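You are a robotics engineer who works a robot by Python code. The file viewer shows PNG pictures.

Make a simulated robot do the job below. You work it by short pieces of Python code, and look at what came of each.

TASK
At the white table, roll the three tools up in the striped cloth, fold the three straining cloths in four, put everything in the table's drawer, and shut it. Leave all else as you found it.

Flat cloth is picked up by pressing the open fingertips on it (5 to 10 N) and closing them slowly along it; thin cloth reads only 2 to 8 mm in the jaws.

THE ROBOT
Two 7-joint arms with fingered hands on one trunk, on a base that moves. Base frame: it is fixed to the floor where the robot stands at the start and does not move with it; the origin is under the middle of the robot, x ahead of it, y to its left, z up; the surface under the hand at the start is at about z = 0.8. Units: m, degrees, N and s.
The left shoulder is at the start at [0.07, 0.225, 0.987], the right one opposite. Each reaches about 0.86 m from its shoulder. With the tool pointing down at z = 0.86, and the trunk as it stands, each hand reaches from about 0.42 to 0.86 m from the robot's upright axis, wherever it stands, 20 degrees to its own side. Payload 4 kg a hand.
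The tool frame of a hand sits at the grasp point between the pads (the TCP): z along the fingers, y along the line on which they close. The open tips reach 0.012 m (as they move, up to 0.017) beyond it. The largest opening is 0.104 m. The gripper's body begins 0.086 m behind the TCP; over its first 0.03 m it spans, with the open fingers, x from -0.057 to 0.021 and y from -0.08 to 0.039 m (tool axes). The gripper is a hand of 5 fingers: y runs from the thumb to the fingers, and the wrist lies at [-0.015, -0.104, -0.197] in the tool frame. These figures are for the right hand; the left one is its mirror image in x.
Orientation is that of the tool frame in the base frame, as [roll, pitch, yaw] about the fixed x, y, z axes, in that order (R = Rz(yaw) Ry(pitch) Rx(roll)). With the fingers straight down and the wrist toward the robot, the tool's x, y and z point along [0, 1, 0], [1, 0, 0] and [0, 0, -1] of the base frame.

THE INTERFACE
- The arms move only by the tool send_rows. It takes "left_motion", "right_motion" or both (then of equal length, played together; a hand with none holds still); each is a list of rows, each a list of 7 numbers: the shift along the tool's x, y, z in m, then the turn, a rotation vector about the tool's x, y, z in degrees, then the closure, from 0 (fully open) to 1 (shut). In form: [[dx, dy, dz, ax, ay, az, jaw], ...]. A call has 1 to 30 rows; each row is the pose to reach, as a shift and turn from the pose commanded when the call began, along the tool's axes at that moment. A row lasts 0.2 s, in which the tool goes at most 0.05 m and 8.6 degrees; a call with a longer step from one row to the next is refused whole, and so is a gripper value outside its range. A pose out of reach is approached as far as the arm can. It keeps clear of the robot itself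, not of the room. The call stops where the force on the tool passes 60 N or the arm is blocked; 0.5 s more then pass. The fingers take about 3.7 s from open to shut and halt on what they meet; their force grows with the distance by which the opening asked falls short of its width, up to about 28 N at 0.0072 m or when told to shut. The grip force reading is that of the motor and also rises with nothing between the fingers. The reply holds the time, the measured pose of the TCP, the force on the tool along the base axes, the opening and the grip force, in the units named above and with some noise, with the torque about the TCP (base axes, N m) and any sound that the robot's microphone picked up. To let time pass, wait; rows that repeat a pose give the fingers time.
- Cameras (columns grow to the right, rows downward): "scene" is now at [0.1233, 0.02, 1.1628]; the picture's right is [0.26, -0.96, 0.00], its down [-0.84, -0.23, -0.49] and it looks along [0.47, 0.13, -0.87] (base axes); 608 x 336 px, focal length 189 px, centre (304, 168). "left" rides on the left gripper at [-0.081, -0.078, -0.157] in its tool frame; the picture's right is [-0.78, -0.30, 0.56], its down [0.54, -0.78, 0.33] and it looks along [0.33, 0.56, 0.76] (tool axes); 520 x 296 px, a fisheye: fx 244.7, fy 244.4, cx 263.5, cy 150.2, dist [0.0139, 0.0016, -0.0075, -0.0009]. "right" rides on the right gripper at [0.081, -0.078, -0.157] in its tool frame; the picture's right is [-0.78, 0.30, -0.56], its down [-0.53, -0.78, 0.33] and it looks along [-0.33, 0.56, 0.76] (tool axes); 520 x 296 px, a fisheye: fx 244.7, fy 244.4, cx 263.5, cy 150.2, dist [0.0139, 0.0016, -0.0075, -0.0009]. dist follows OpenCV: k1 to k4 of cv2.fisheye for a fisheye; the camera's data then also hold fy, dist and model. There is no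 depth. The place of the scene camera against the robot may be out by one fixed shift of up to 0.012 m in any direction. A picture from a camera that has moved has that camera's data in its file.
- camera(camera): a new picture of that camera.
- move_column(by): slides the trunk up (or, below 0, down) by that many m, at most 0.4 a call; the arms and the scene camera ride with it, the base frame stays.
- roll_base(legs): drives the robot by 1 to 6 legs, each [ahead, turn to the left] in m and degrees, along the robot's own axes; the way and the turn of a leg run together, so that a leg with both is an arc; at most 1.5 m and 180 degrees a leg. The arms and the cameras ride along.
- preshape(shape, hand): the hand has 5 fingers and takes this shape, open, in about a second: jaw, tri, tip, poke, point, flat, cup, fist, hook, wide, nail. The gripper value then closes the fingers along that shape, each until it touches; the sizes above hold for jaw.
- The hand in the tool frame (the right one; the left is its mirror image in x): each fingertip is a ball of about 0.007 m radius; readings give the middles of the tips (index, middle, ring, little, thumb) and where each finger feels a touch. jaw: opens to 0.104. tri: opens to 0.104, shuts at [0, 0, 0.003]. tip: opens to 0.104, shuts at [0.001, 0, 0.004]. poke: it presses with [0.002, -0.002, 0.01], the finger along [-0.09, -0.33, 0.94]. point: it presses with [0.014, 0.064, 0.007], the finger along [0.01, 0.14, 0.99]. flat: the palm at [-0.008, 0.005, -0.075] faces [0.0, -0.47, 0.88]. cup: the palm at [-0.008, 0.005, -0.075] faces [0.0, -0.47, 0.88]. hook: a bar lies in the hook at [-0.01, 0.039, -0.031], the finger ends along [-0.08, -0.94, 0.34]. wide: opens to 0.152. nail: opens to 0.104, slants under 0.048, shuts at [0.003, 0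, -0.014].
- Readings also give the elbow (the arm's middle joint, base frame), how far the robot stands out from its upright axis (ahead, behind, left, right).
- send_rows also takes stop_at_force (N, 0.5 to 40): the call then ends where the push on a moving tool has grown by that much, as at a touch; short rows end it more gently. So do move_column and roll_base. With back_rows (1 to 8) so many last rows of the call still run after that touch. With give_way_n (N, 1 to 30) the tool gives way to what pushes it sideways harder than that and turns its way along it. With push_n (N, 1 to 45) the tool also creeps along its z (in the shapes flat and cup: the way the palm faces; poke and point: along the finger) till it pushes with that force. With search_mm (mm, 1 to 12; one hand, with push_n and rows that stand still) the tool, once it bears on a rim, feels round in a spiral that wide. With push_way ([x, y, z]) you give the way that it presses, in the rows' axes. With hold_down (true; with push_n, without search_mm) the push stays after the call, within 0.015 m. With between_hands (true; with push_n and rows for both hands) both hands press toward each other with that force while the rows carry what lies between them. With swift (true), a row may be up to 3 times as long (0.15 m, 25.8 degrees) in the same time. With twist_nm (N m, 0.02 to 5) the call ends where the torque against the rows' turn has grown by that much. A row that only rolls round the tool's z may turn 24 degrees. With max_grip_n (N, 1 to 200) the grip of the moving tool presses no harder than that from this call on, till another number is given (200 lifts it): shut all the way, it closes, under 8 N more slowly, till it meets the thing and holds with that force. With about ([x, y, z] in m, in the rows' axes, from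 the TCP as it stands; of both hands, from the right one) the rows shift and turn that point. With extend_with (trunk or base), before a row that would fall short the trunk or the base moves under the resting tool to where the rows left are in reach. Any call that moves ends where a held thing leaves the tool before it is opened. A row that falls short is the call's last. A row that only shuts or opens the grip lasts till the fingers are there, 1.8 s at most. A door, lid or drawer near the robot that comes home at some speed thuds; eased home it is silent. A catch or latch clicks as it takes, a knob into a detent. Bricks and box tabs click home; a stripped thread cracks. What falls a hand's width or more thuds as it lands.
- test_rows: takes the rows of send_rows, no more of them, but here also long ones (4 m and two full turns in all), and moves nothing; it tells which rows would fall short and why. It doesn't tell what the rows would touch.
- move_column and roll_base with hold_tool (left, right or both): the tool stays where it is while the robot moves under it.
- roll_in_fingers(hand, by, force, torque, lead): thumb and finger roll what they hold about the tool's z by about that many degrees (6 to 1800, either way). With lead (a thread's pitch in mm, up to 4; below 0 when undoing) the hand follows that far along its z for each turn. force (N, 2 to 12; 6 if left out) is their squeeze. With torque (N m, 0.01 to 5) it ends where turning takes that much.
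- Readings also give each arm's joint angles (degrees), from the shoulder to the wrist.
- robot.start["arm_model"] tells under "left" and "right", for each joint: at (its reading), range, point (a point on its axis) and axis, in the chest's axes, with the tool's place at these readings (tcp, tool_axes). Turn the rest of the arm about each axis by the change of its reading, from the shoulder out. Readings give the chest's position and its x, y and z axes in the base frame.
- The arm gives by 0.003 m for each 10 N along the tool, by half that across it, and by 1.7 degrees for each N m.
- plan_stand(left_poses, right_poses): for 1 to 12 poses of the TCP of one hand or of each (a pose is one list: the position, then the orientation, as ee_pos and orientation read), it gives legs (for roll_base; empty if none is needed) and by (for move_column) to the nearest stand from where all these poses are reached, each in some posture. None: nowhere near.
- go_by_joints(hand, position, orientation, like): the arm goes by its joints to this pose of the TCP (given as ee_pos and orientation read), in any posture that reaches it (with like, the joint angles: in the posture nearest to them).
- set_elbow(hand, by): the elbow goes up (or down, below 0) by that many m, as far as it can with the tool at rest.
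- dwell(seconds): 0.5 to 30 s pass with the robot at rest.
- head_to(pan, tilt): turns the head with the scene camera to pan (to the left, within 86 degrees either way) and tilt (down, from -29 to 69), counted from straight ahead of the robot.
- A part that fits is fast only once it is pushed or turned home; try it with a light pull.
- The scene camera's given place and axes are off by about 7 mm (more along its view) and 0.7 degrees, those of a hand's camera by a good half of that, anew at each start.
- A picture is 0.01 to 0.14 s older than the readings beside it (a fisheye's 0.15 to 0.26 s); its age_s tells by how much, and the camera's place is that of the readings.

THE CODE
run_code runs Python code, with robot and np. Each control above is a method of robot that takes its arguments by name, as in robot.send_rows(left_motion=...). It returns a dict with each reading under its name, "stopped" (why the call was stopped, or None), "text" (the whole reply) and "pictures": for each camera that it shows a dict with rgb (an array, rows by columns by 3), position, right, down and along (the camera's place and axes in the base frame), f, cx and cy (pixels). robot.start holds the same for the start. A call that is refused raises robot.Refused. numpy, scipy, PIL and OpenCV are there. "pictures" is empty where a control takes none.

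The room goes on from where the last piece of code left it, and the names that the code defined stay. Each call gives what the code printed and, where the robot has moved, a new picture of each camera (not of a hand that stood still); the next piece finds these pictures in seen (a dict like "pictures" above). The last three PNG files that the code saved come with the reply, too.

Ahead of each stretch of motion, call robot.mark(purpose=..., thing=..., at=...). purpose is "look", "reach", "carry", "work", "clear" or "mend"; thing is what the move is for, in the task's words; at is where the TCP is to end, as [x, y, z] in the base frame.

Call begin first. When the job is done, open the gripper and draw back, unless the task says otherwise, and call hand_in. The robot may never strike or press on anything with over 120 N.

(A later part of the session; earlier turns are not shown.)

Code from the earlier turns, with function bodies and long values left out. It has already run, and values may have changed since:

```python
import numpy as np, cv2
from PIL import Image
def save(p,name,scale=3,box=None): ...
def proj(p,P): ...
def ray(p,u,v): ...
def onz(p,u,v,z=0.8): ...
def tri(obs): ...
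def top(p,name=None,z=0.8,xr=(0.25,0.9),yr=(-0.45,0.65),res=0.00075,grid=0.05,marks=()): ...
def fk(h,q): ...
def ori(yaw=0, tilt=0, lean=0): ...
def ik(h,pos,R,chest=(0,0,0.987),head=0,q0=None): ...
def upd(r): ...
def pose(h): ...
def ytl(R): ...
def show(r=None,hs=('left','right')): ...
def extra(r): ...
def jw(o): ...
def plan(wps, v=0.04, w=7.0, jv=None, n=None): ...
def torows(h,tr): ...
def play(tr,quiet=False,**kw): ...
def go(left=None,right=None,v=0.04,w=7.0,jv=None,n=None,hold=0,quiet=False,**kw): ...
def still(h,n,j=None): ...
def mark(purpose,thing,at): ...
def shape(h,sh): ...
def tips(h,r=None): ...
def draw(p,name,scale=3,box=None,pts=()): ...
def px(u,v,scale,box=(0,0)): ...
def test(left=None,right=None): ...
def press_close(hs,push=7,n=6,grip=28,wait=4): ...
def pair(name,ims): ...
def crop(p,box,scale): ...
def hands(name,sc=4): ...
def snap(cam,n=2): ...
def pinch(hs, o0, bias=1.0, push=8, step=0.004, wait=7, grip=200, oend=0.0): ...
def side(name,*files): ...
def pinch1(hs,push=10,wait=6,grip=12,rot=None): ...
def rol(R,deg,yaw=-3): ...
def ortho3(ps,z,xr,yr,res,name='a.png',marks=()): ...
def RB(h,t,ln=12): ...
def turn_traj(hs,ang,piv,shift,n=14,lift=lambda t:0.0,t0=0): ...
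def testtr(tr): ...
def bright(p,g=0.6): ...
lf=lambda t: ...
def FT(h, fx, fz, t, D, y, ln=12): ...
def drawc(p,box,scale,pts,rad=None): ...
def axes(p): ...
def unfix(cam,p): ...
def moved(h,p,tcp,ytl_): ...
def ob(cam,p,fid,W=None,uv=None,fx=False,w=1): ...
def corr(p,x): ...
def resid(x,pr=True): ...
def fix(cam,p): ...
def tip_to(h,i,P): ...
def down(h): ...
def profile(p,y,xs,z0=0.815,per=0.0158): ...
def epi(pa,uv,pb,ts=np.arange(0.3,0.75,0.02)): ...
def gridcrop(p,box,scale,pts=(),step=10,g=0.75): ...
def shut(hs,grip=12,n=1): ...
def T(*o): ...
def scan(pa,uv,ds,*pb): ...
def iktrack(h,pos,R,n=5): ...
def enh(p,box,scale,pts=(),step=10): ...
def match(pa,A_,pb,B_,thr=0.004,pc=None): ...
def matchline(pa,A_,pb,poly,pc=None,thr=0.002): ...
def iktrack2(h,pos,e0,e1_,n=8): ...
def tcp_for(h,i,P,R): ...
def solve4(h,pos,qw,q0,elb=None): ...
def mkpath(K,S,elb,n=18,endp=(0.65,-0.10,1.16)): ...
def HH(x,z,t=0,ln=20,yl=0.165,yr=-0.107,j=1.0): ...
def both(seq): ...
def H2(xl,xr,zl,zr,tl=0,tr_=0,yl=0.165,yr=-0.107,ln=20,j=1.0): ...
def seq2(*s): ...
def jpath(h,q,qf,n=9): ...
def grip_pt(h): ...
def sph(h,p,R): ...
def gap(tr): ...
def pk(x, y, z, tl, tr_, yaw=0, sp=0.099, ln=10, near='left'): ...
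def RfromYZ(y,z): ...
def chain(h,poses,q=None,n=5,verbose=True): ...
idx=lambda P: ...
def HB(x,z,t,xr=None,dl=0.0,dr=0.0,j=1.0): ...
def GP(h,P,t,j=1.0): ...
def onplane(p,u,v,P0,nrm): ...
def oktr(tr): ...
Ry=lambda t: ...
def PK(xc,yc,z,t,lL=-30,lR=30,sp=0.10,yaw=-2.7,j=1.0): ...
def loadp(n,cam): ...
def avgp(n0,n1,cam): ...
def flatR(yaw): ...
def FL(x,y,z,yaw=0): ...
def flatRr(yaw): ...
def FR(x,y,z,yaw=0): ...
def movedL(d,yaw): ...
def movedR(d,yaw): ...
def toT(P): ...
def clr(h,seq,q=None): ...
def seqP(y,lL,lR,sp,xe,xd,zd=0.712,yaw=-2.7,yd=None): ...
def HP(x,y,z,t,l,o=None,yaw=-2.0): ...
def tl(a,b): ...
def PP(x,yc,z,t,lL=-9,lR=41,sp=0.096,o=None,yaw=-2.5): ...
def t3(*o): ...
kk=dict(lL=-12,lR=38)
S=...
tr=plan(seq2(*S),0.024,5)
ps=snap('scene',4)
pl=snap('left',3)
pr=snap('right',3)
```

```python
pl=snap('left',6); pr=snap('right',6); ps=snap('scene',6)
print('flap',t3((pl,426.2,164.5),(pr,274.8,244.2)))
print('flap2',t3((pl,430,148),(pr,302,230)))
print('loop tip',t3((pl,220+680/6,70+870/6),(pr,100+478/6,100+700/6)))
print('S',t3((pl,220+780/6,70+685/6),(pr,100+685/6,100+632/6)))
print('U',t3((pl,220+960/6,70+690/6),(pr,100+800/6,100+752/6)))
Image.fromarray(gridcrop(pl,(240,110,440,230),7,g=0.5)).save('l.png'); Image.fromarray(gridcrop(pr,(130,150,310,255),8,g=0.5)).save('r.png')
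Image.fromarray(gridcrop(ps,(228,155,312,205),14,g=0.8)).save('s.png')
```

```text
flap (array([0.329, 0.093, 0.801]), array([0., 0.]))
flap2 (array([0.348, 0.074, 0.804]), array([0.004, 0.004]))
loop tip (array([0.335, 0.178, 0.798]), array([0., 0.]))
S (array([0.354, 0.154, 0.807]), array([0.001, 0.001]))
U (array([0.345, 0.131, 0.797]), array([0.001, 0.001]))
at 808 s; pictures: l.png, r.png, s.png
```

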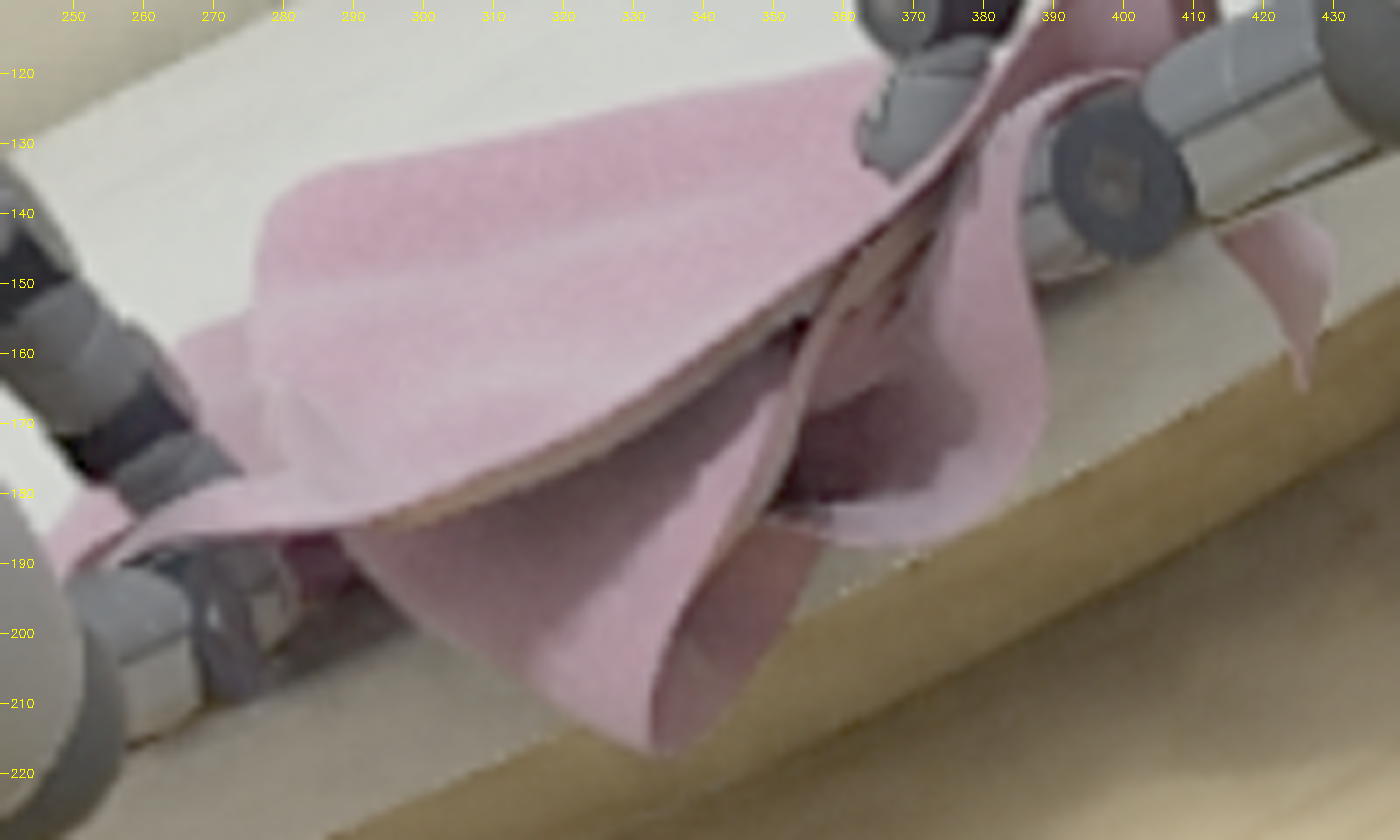

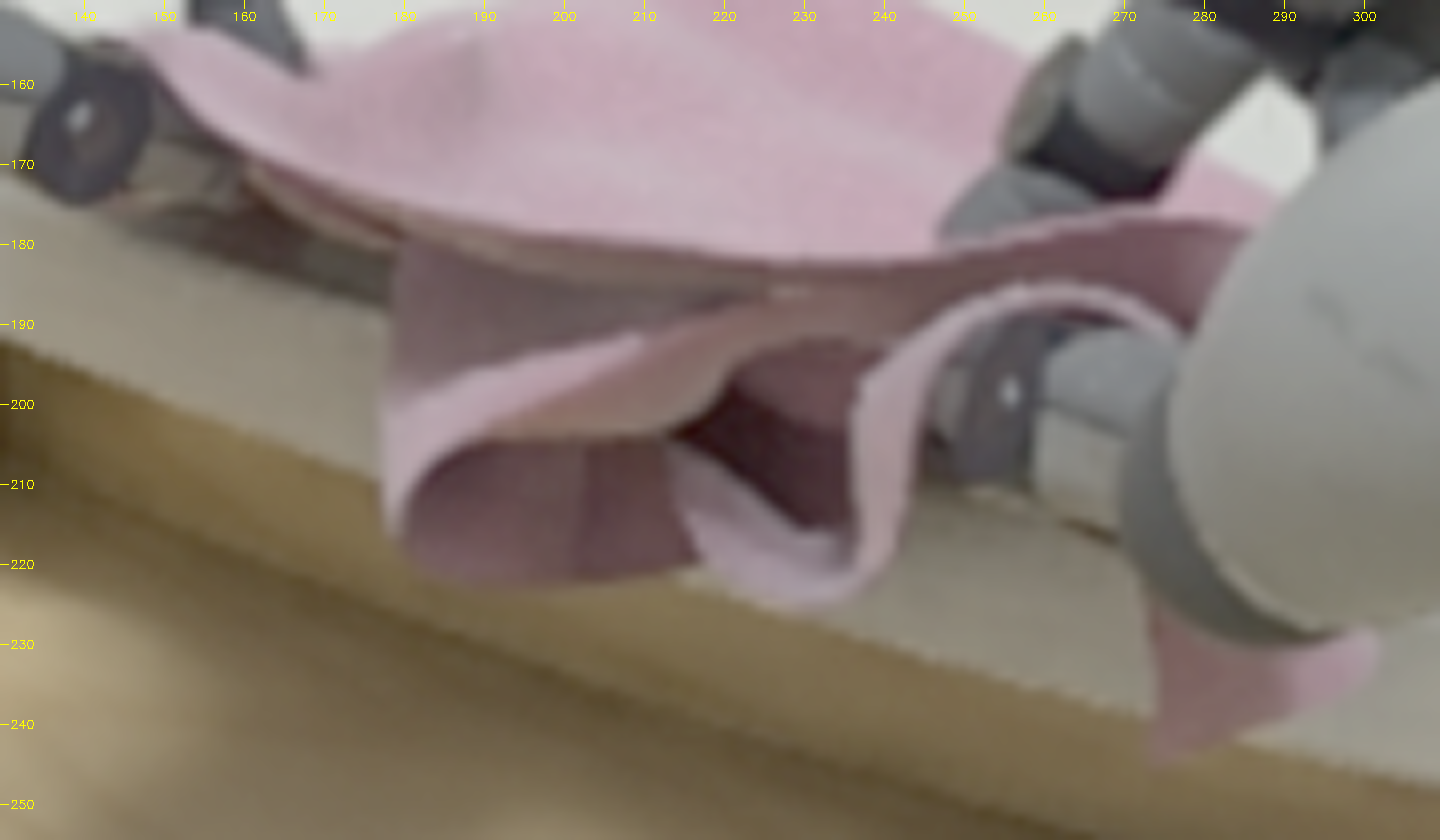

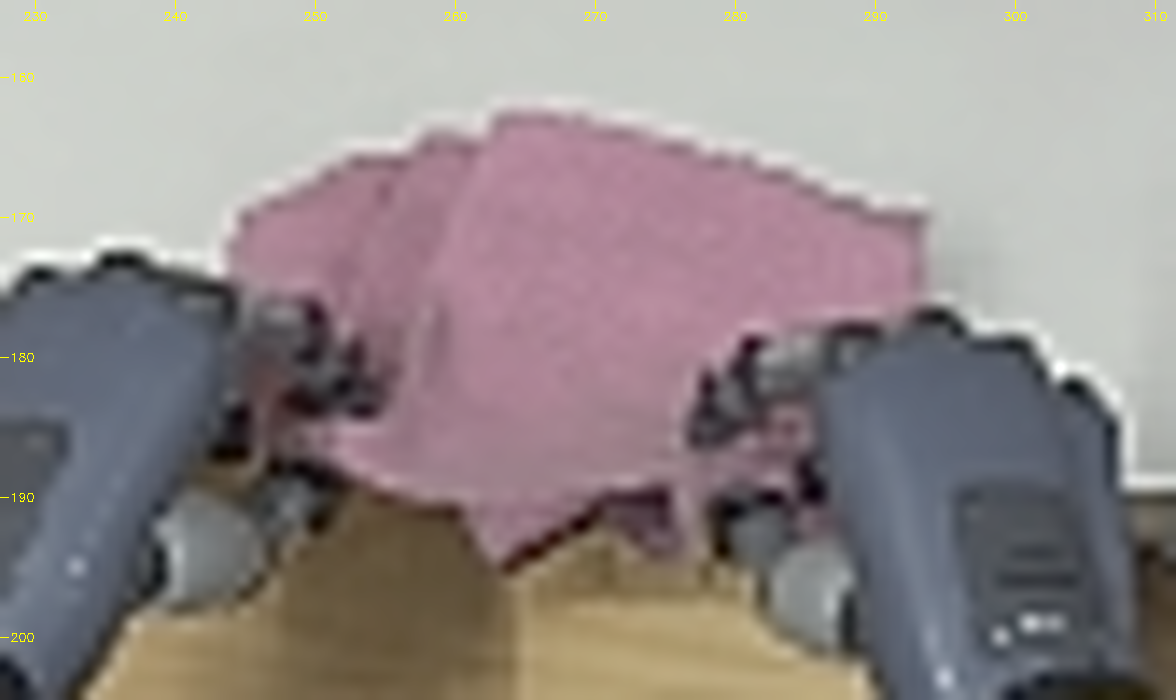

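```python
S=[PP(0.352,0.165,0.865,-42,**kk),PP(0.335,0.165,0.885,-42,**kk)]
mark('mend','pink straining cloth',S[-1][0][0]); r=go(**seq2(*S),v=0.012)
pl=snap('left',4); pr=snap('right',4); ps=snap('scene',4)
Image.fromarray(gridcrop(pl,(230,90,450,290),6,g=0.6)).save('l.png'); Image.fromarray(gridcrop(pr,(110,130,330,296),6,g=0.6)).save('r.png')
ortho3([ps],0.806,(0.28,0.56),(0.02,0.32),0.0005,'a.png')
```

```text
t 809.2 stopped None
  left [0.3347, 0.2133, 0.8885] ytl [ -2.7 -42.1 -12. ] F [4.1, -0.8, -0.4] open 0.005 grip 12.4 q [23, 62, -52, 122, -27, -39, 97]
  right [0.3302, 0.1147, 0.8872] ytl [ -2.3 -42.1  37.7] F [0.8, -0.7, 0.2] open 0.0026 grip 12.0 q [27, 13, -61, 102, -37, -41, 92]
   > left joints allow a turn about the tool's z of: [300.0, -110.0]
   > right joints allow a turn about the tool's z of: [40.0, -330.0]
at 809 s; pictures: scene, right, left, l.png, r.png, a.png
```

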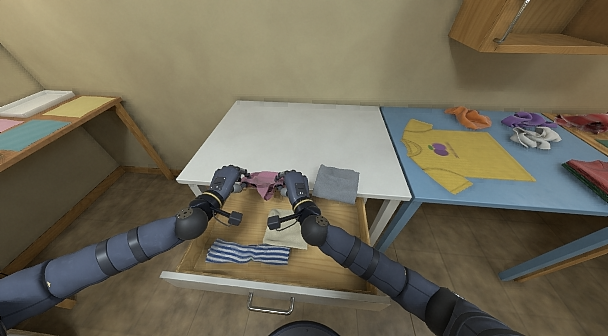

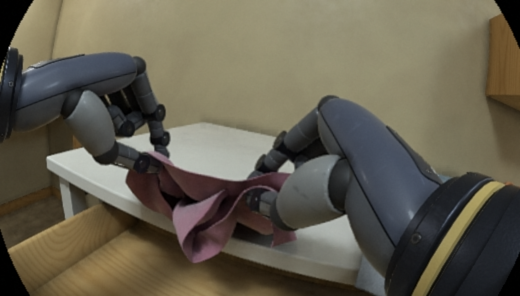

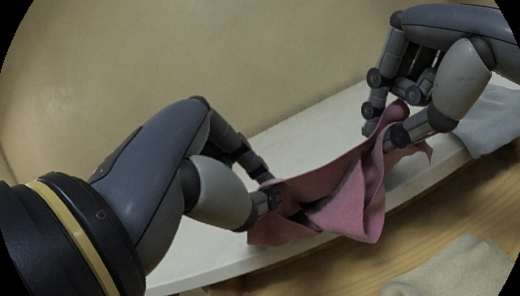

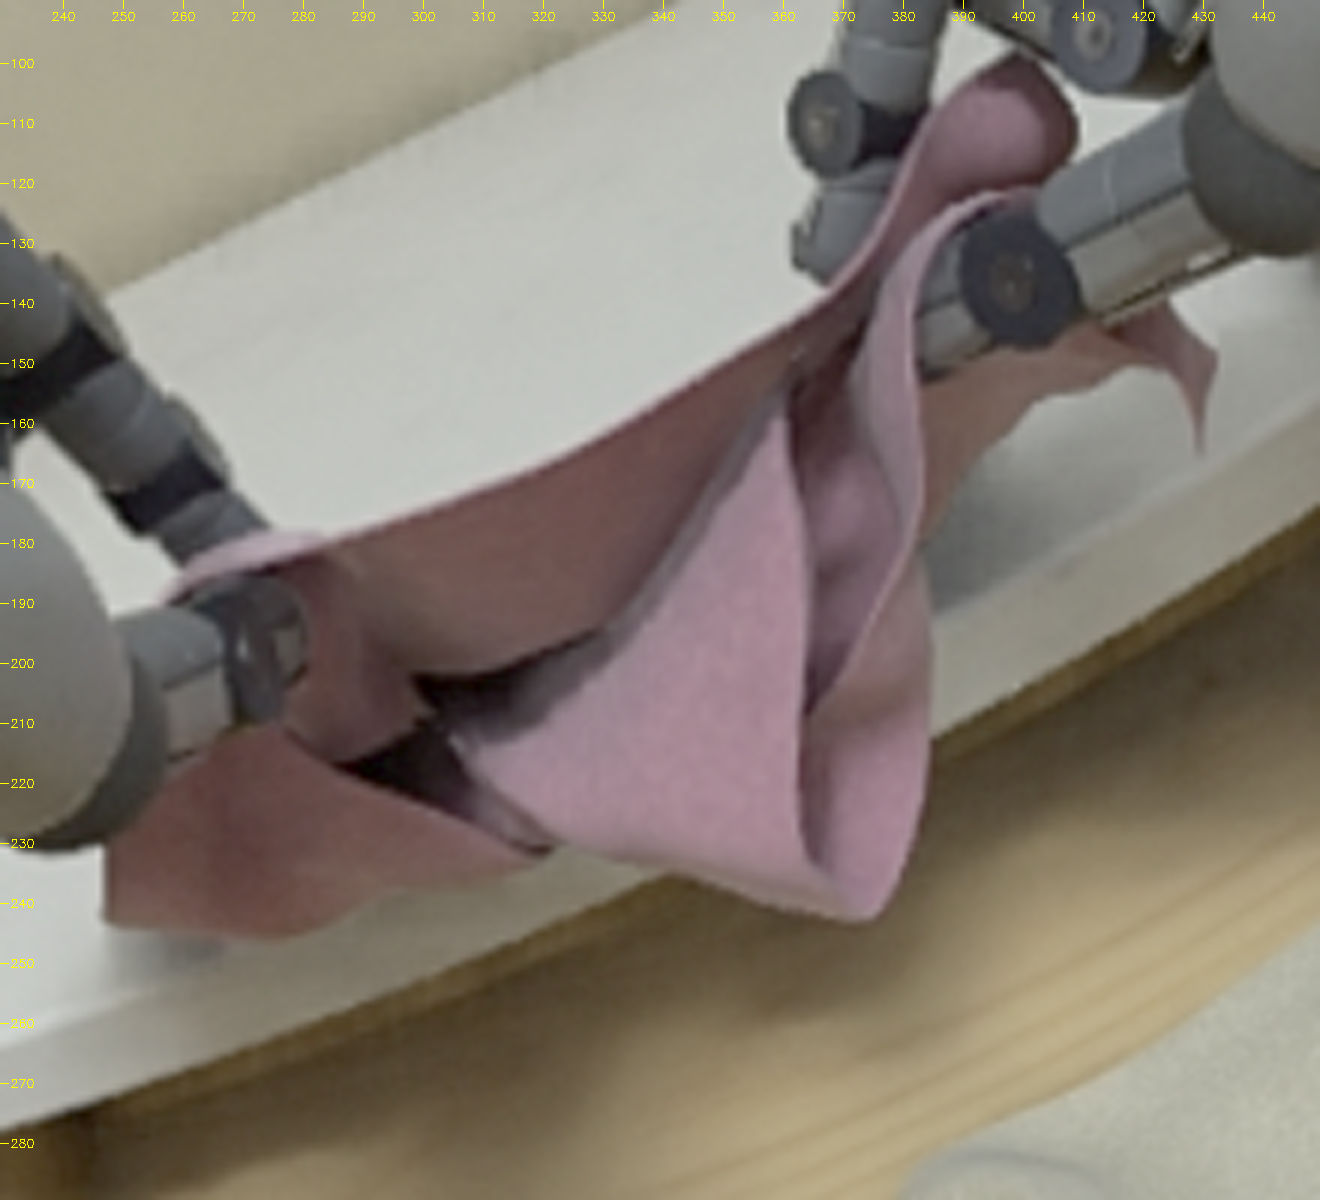

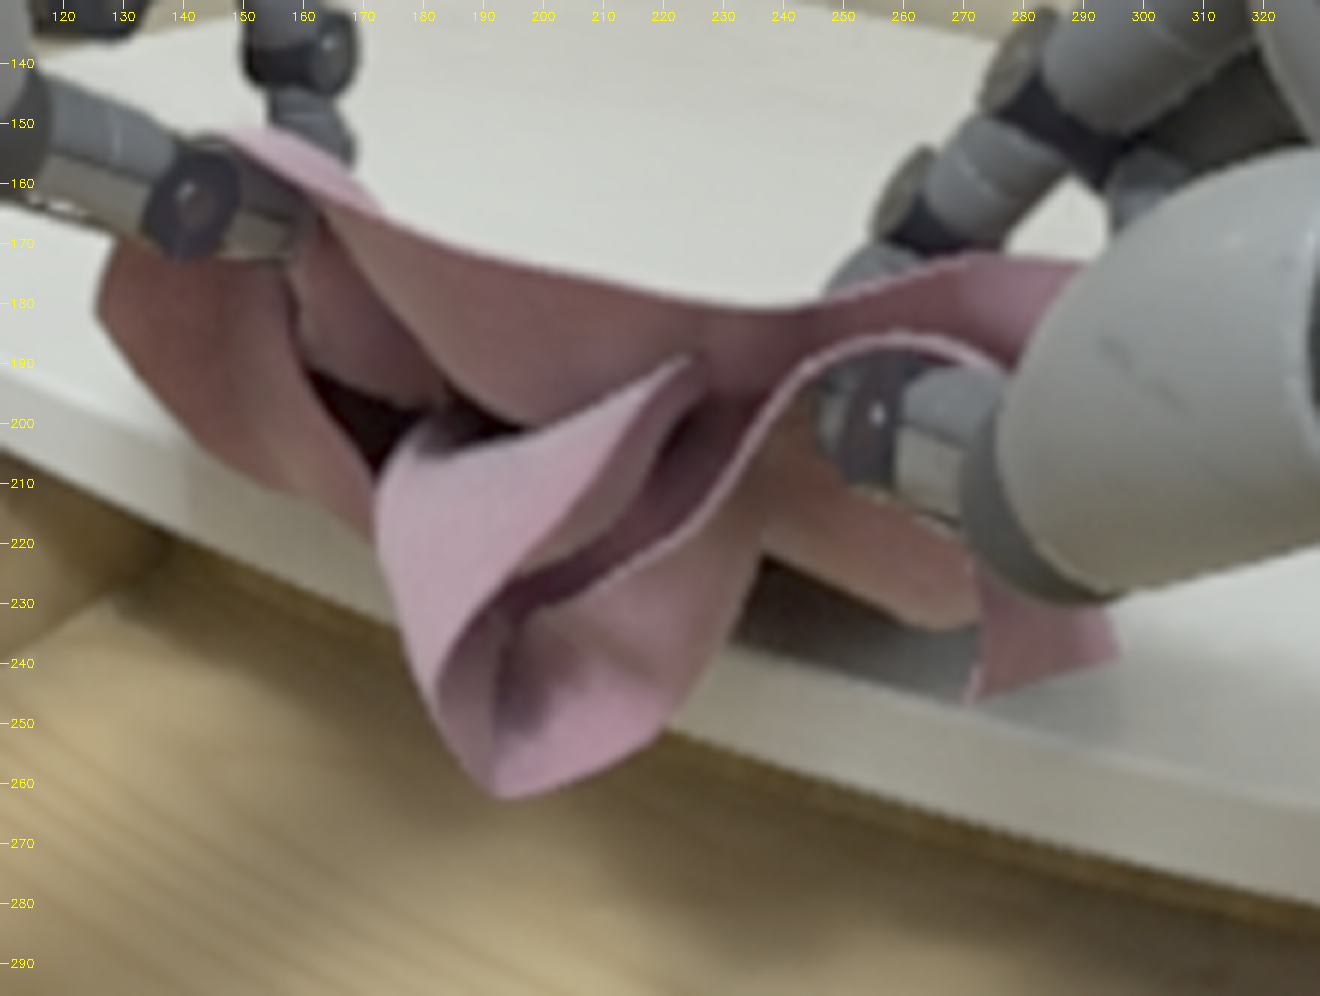

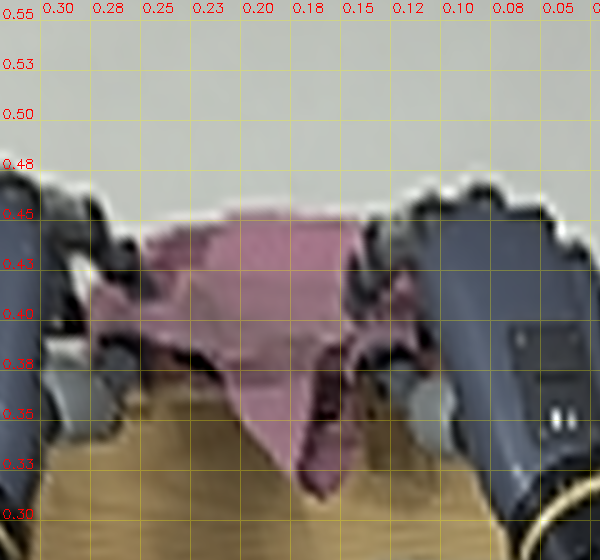

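```python
S=[PP(0.350,0.165,0.868,-42,**kk),PP(0.354,0.165,0.834,-43,**kk)]
mark('mend','pink straining cloth',S[-1][0][0]); r=go(**seq2(*S),v=0.012)
pl=snap('left',4); pr=snap('right',4); ps=snap('scene',4)
Image.fromarray(gridcrop(pl,(230,90,450,260),6,g=0.6)).save('l.png'); Image.fromarray(gridcrop(pr,(110,120,330,280),6,g=0.6)).save('r.png')
ortho3([ps],0.806,(0.28,0.56),(0.02,0.32),0.0005,'a.png')
```

```text
t 810.8 stopped None
  left [0.3531, 0.2141, 0.8362] ytl [ -2.8 -42.6 -11.9] F [3.7, -0.4, 2.5] open 0.005 grip 12.0 q [20, 56, -52, 111, -39, -33, 103]
  right [0.35, 0.1146, 0.8367] ytl [ -2.3 -42.9  37.9] F [-0.7, 0.3, 2.1] open 0.0026 grip 11.9 q [24, 10, -58, 91, -50, -31, 101]
   > left joints allow a turn about the tool's z of: [280.0, -150.0]
   > right joints allow a turn about the tool's z of: [40.0, -320.0]
at 811 s; pictures: scene, right, left, l.png, r.png, a.png
```

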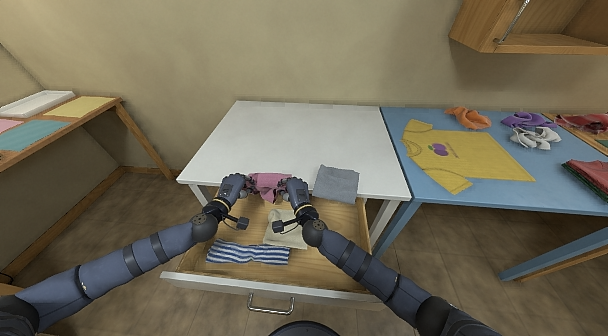

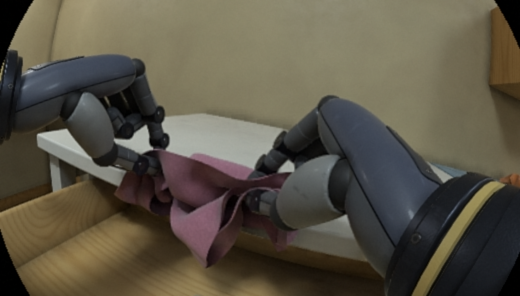

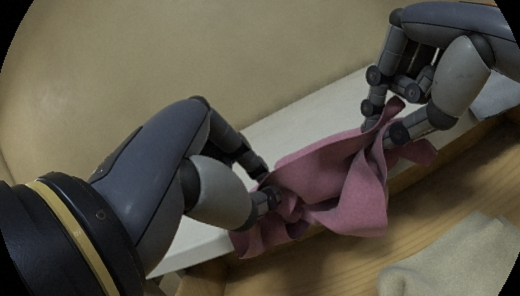

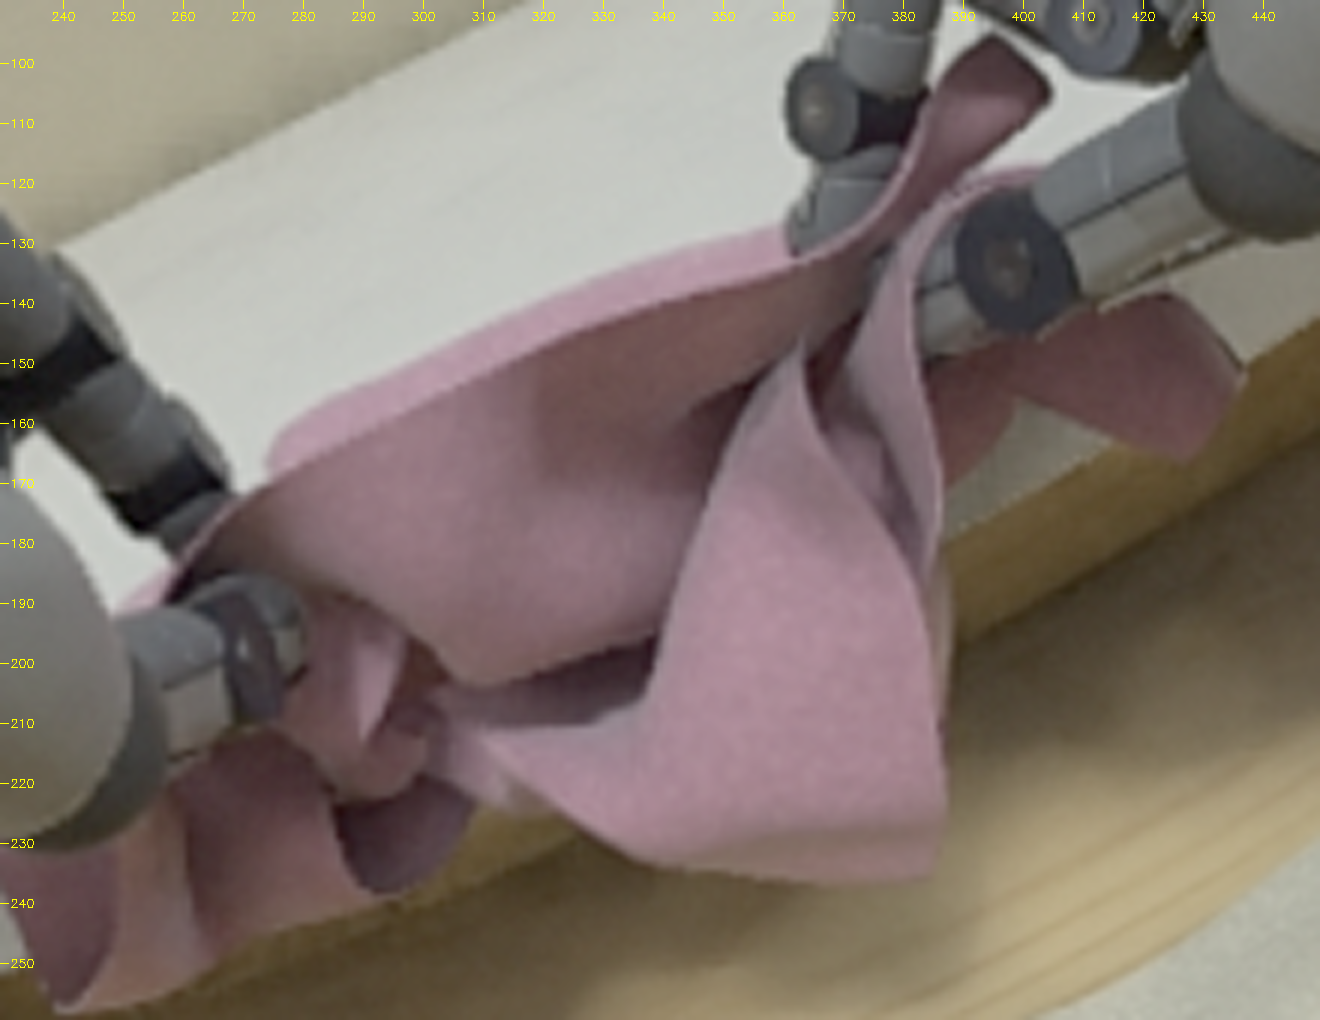

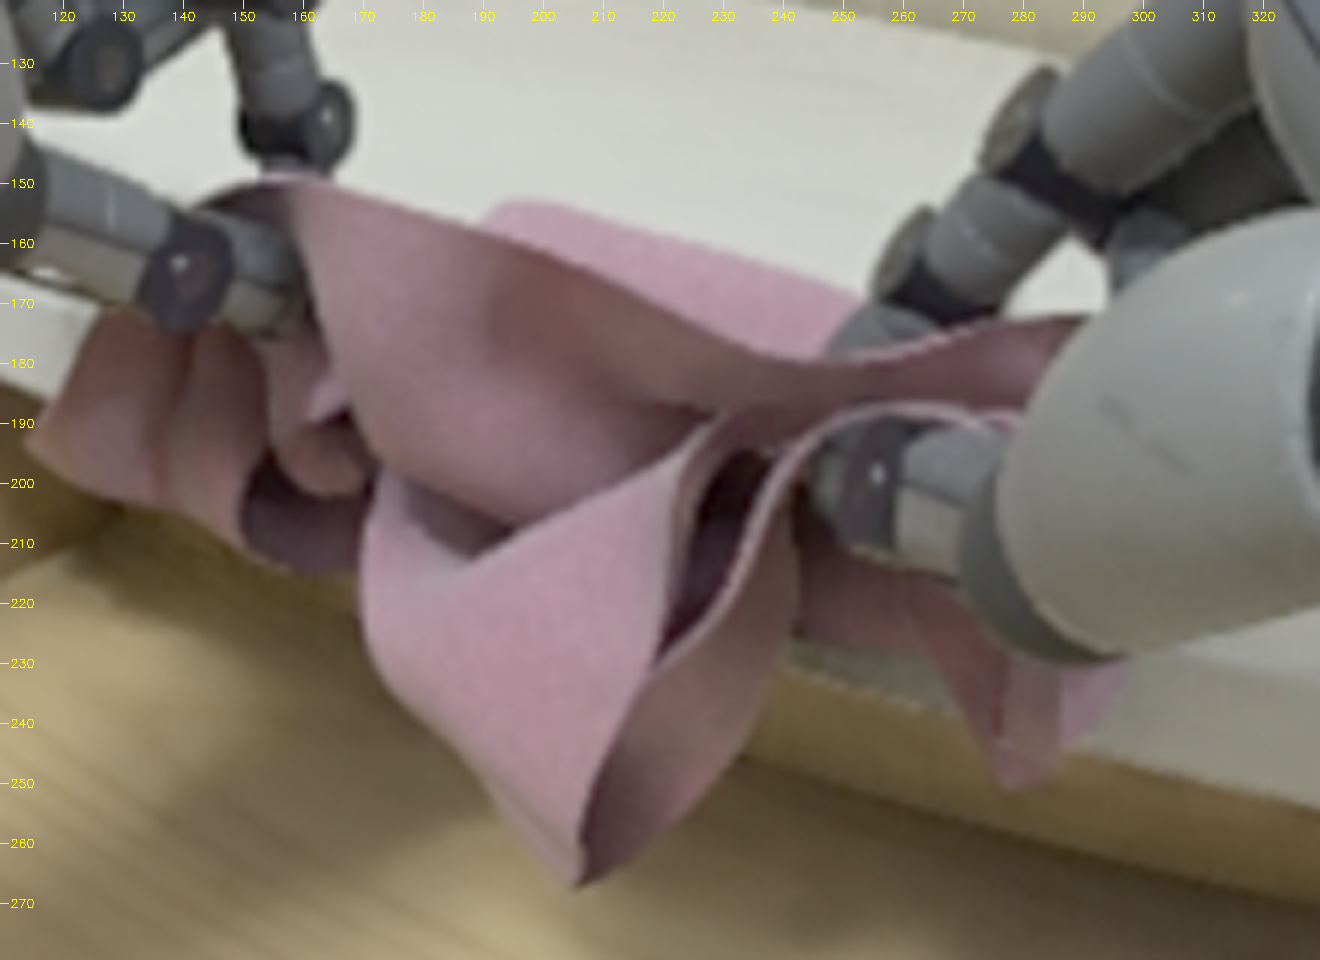

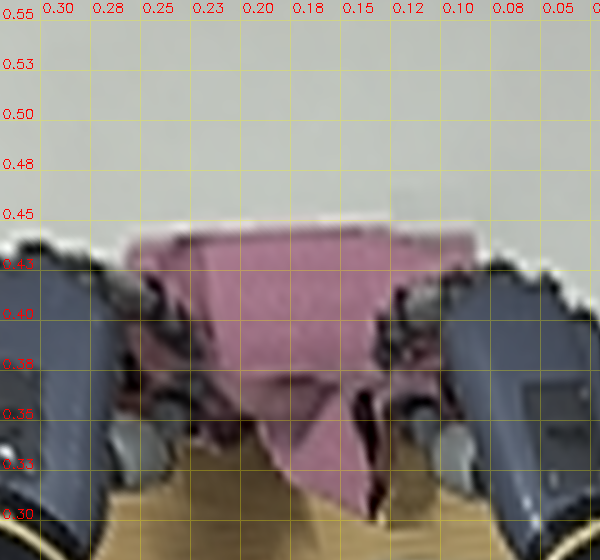

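```python
S=[PP(0.350,0.168,0.89,-33,**kk),PP(0.345,0.172,0.95,-18,**kk),PP(0.340,0.175,0.975,-8,**kk)]
mark('mend','pink straining cloth',S[-1][0][0]); r=go(**seq2(*S),v=0.022,w=5)
pl=snap('left',4); pr=snap('right',4); ps=snap('scene',4)
Image.fromarray(gridcrop(pl,(220,80,460,296),5,g=0.7)).save('l.png'); Image.fromarray(gridcrop(pr,(100,120,340,296),5,g=0.7)).save('r.png')
Image.fromarray(gridcrop(ps,(215,130,315,230),10,g=0.8)).save('s.png')
```

```text
t 813.2 stopped None
  left [0.3402, 0.2238, 0.9793] ytl [ -2.4  -8.1 -12.1] F [0.9, 0.2, 0.3] open 0.005 grip 11.5 q [66, 63, -62, 118, 55, -63, 57]
  right [0.3371, 0.1247, 0.9778] ytl [-2.6 -7.9 38.1] F [-0.1, 0.3, -0.3] open 0.0026 grip 11.5 q [50, 8, -54, 105, 18, -74, 80]
   > left joints allow a turn about the tool's z of: [200.0, -130.0]
   > right joints allow a turn about the tool's z of: [110.0, -60.0]
at 814 s; pictures: scene, right, left, l.png, r.png, s.png
```

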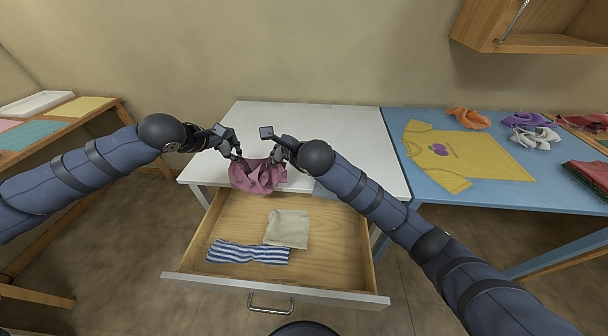

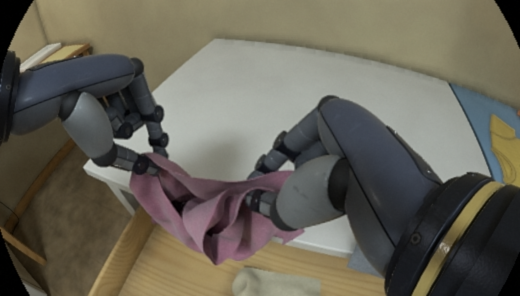

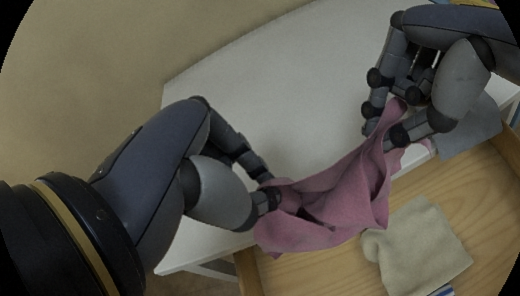

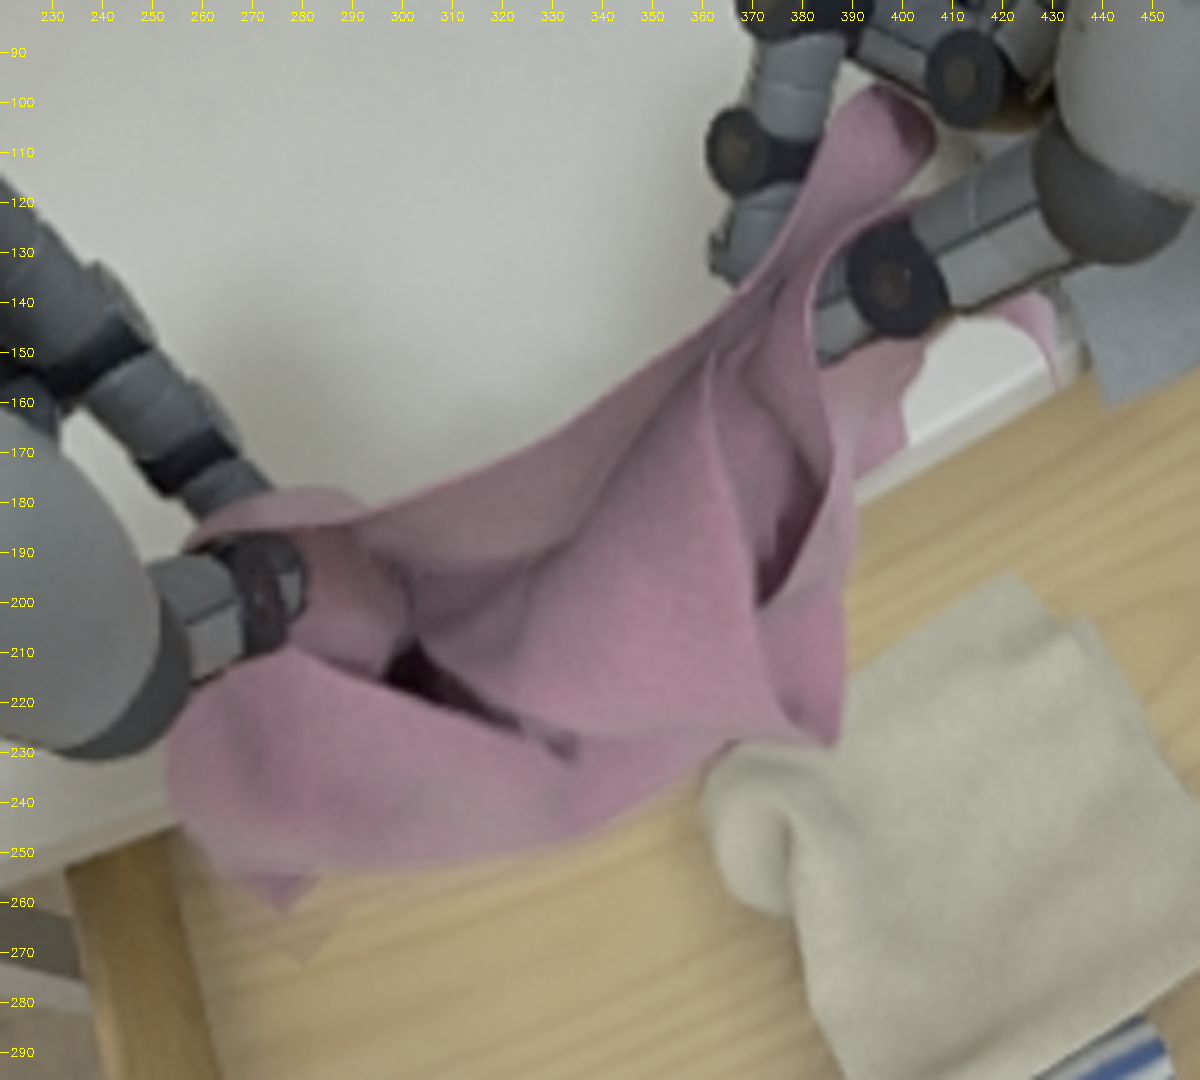

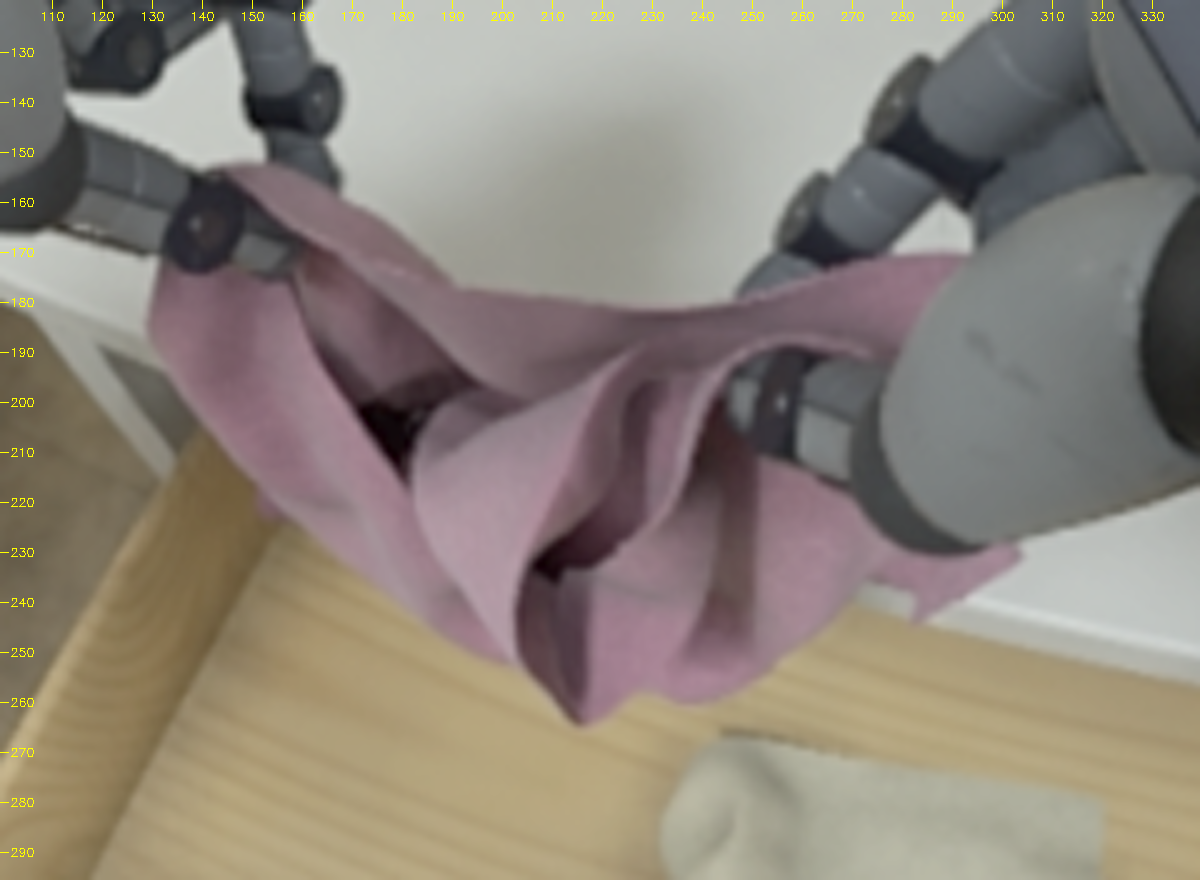

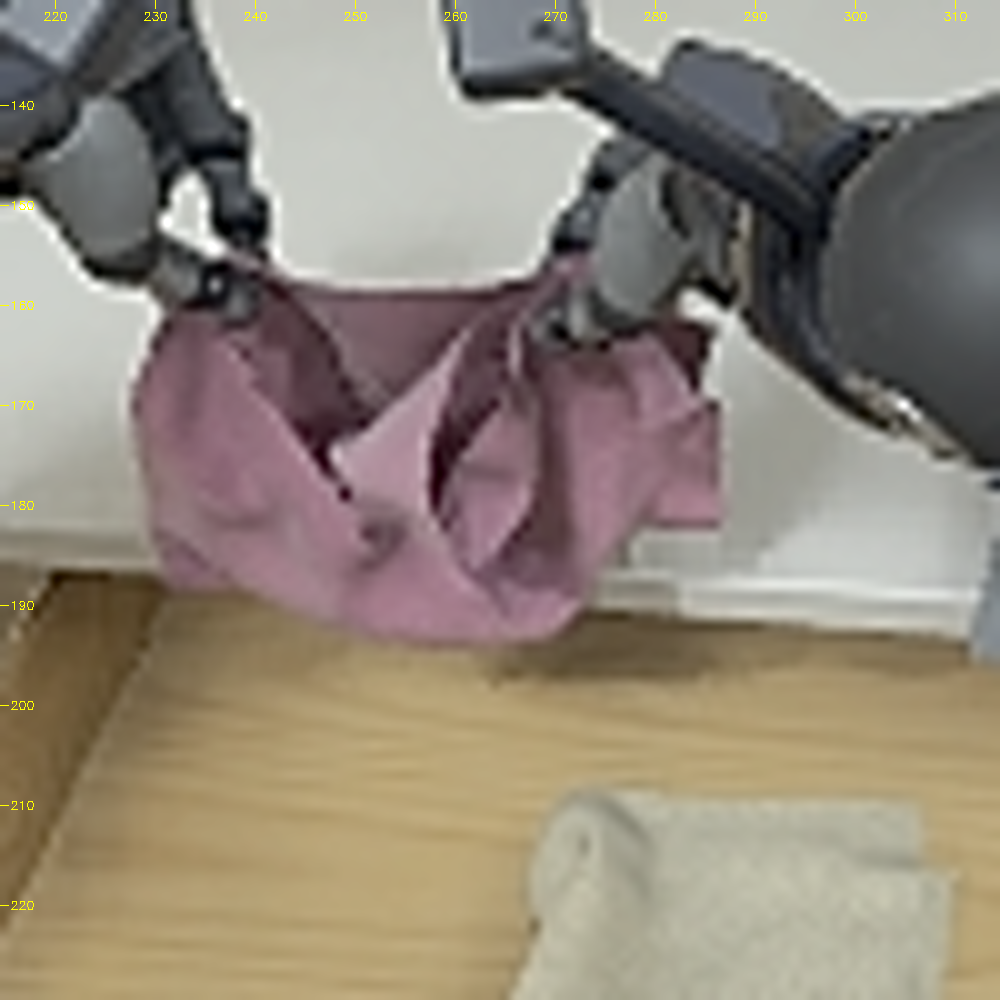

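```python
k2=dict(lL=-18,lR=35)
S=[PP(0.352,0.175,0.925,-4,**kk),PP(0.41,0.175,0.897,-4,**k2),PP(0.462,0.175,0.853,-6,**k2),PP(0.485,0.175,0.822,-8,**k2)]
clr('left',[s[0] for s in S]); clr('right',[s[1] for s in S])
tr=plan(seq2(*S),0.018,4); print(len(tr['left']),gap(tr).min())
if oktr(tr):
    mark('mend','pink straining cloth',S[-1][0][0]); r=play(tr)
    pl=snap('left',4); pr=snap('right',4); ps=snap('scene',4)
    Image.fromarray(gridcrop(pl,(220,80,500,296),4.5,g=0.8)).save('l.png'); Image.fromarray(gridcrop(pr,(60,110,340,296),4.5,g=0.8)).save('r.png')
    ortho3([ps,pl,pr],0.81,(0.28,0.56),(0.04,0.33),0.00056,'a.png')
```

```text
l [0.354 0.224 0.929] [ 63  60 -65 111  55 -60  54] err 0.0 wr [0.24 0.28 1.11] {}
l [0.412 0.224 0.901] [ 62  53 -65  95  61 -51  45] err 0.0 wr [0.3  0.3  1.08] {}
l [0.464 0.224 0.857] [ 61  45 -66  80  61 -43  37] err 0.0 wr [0.34 0.3  1.03] {}
l [0.487 0.224 0.826] [ 59  41 -67  72  61 -37  33] err 0.0 wr [0.36 0.3  0.99] {'top': (0.014, 12)}
r [0.35  0.125 0.928] [ 47   8 -54  99  20 -69  79] err 0.0 wr [ 0.23 -0.    1.07] {}
r [0.408 0.125 0.9  ] [ 51   5 -55  83  23 -61  73] err 0.0 wr [0.29 0.   1.05] {}
r [0.459 0.125 0.856] [ 53   2 -55  66  24 -48  67] err 0.0 wr [0.33 0.   1.  ] {}
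r [0.482 0.125 0.825] [ 53  -1 -56  56  24 -38  65] err 0.0 wr [0.35 0.   0.96] {'top': (0.014, 12)}
15 0.013
t 817.2 stopped None
  left [0.4876, 0.2247, 0.8264] ytl [ -2.3  -8.2 -17.8] F [1.5, 1.8, 1.9] open 0.005 grip 12.1 q [59, 41, -66, 72, 61, -37, 33]
  right [0.4828, 0.1247, 0.8258] ytl [-2.7 -8.1 35.1] F [-1.1, 0.2, 0.9] open 0.0026 grip 11.5 q [53, -1, -57, 56, 23, -38, 66]
   > left joints allow a turn about the tool's z of: [10.0, -110.0]
   > right joints allow a turn about the tool's z of: [50.0, -20.0]
at 817 s; pictures: scene, right, left, l.png, r.png, a.png
```

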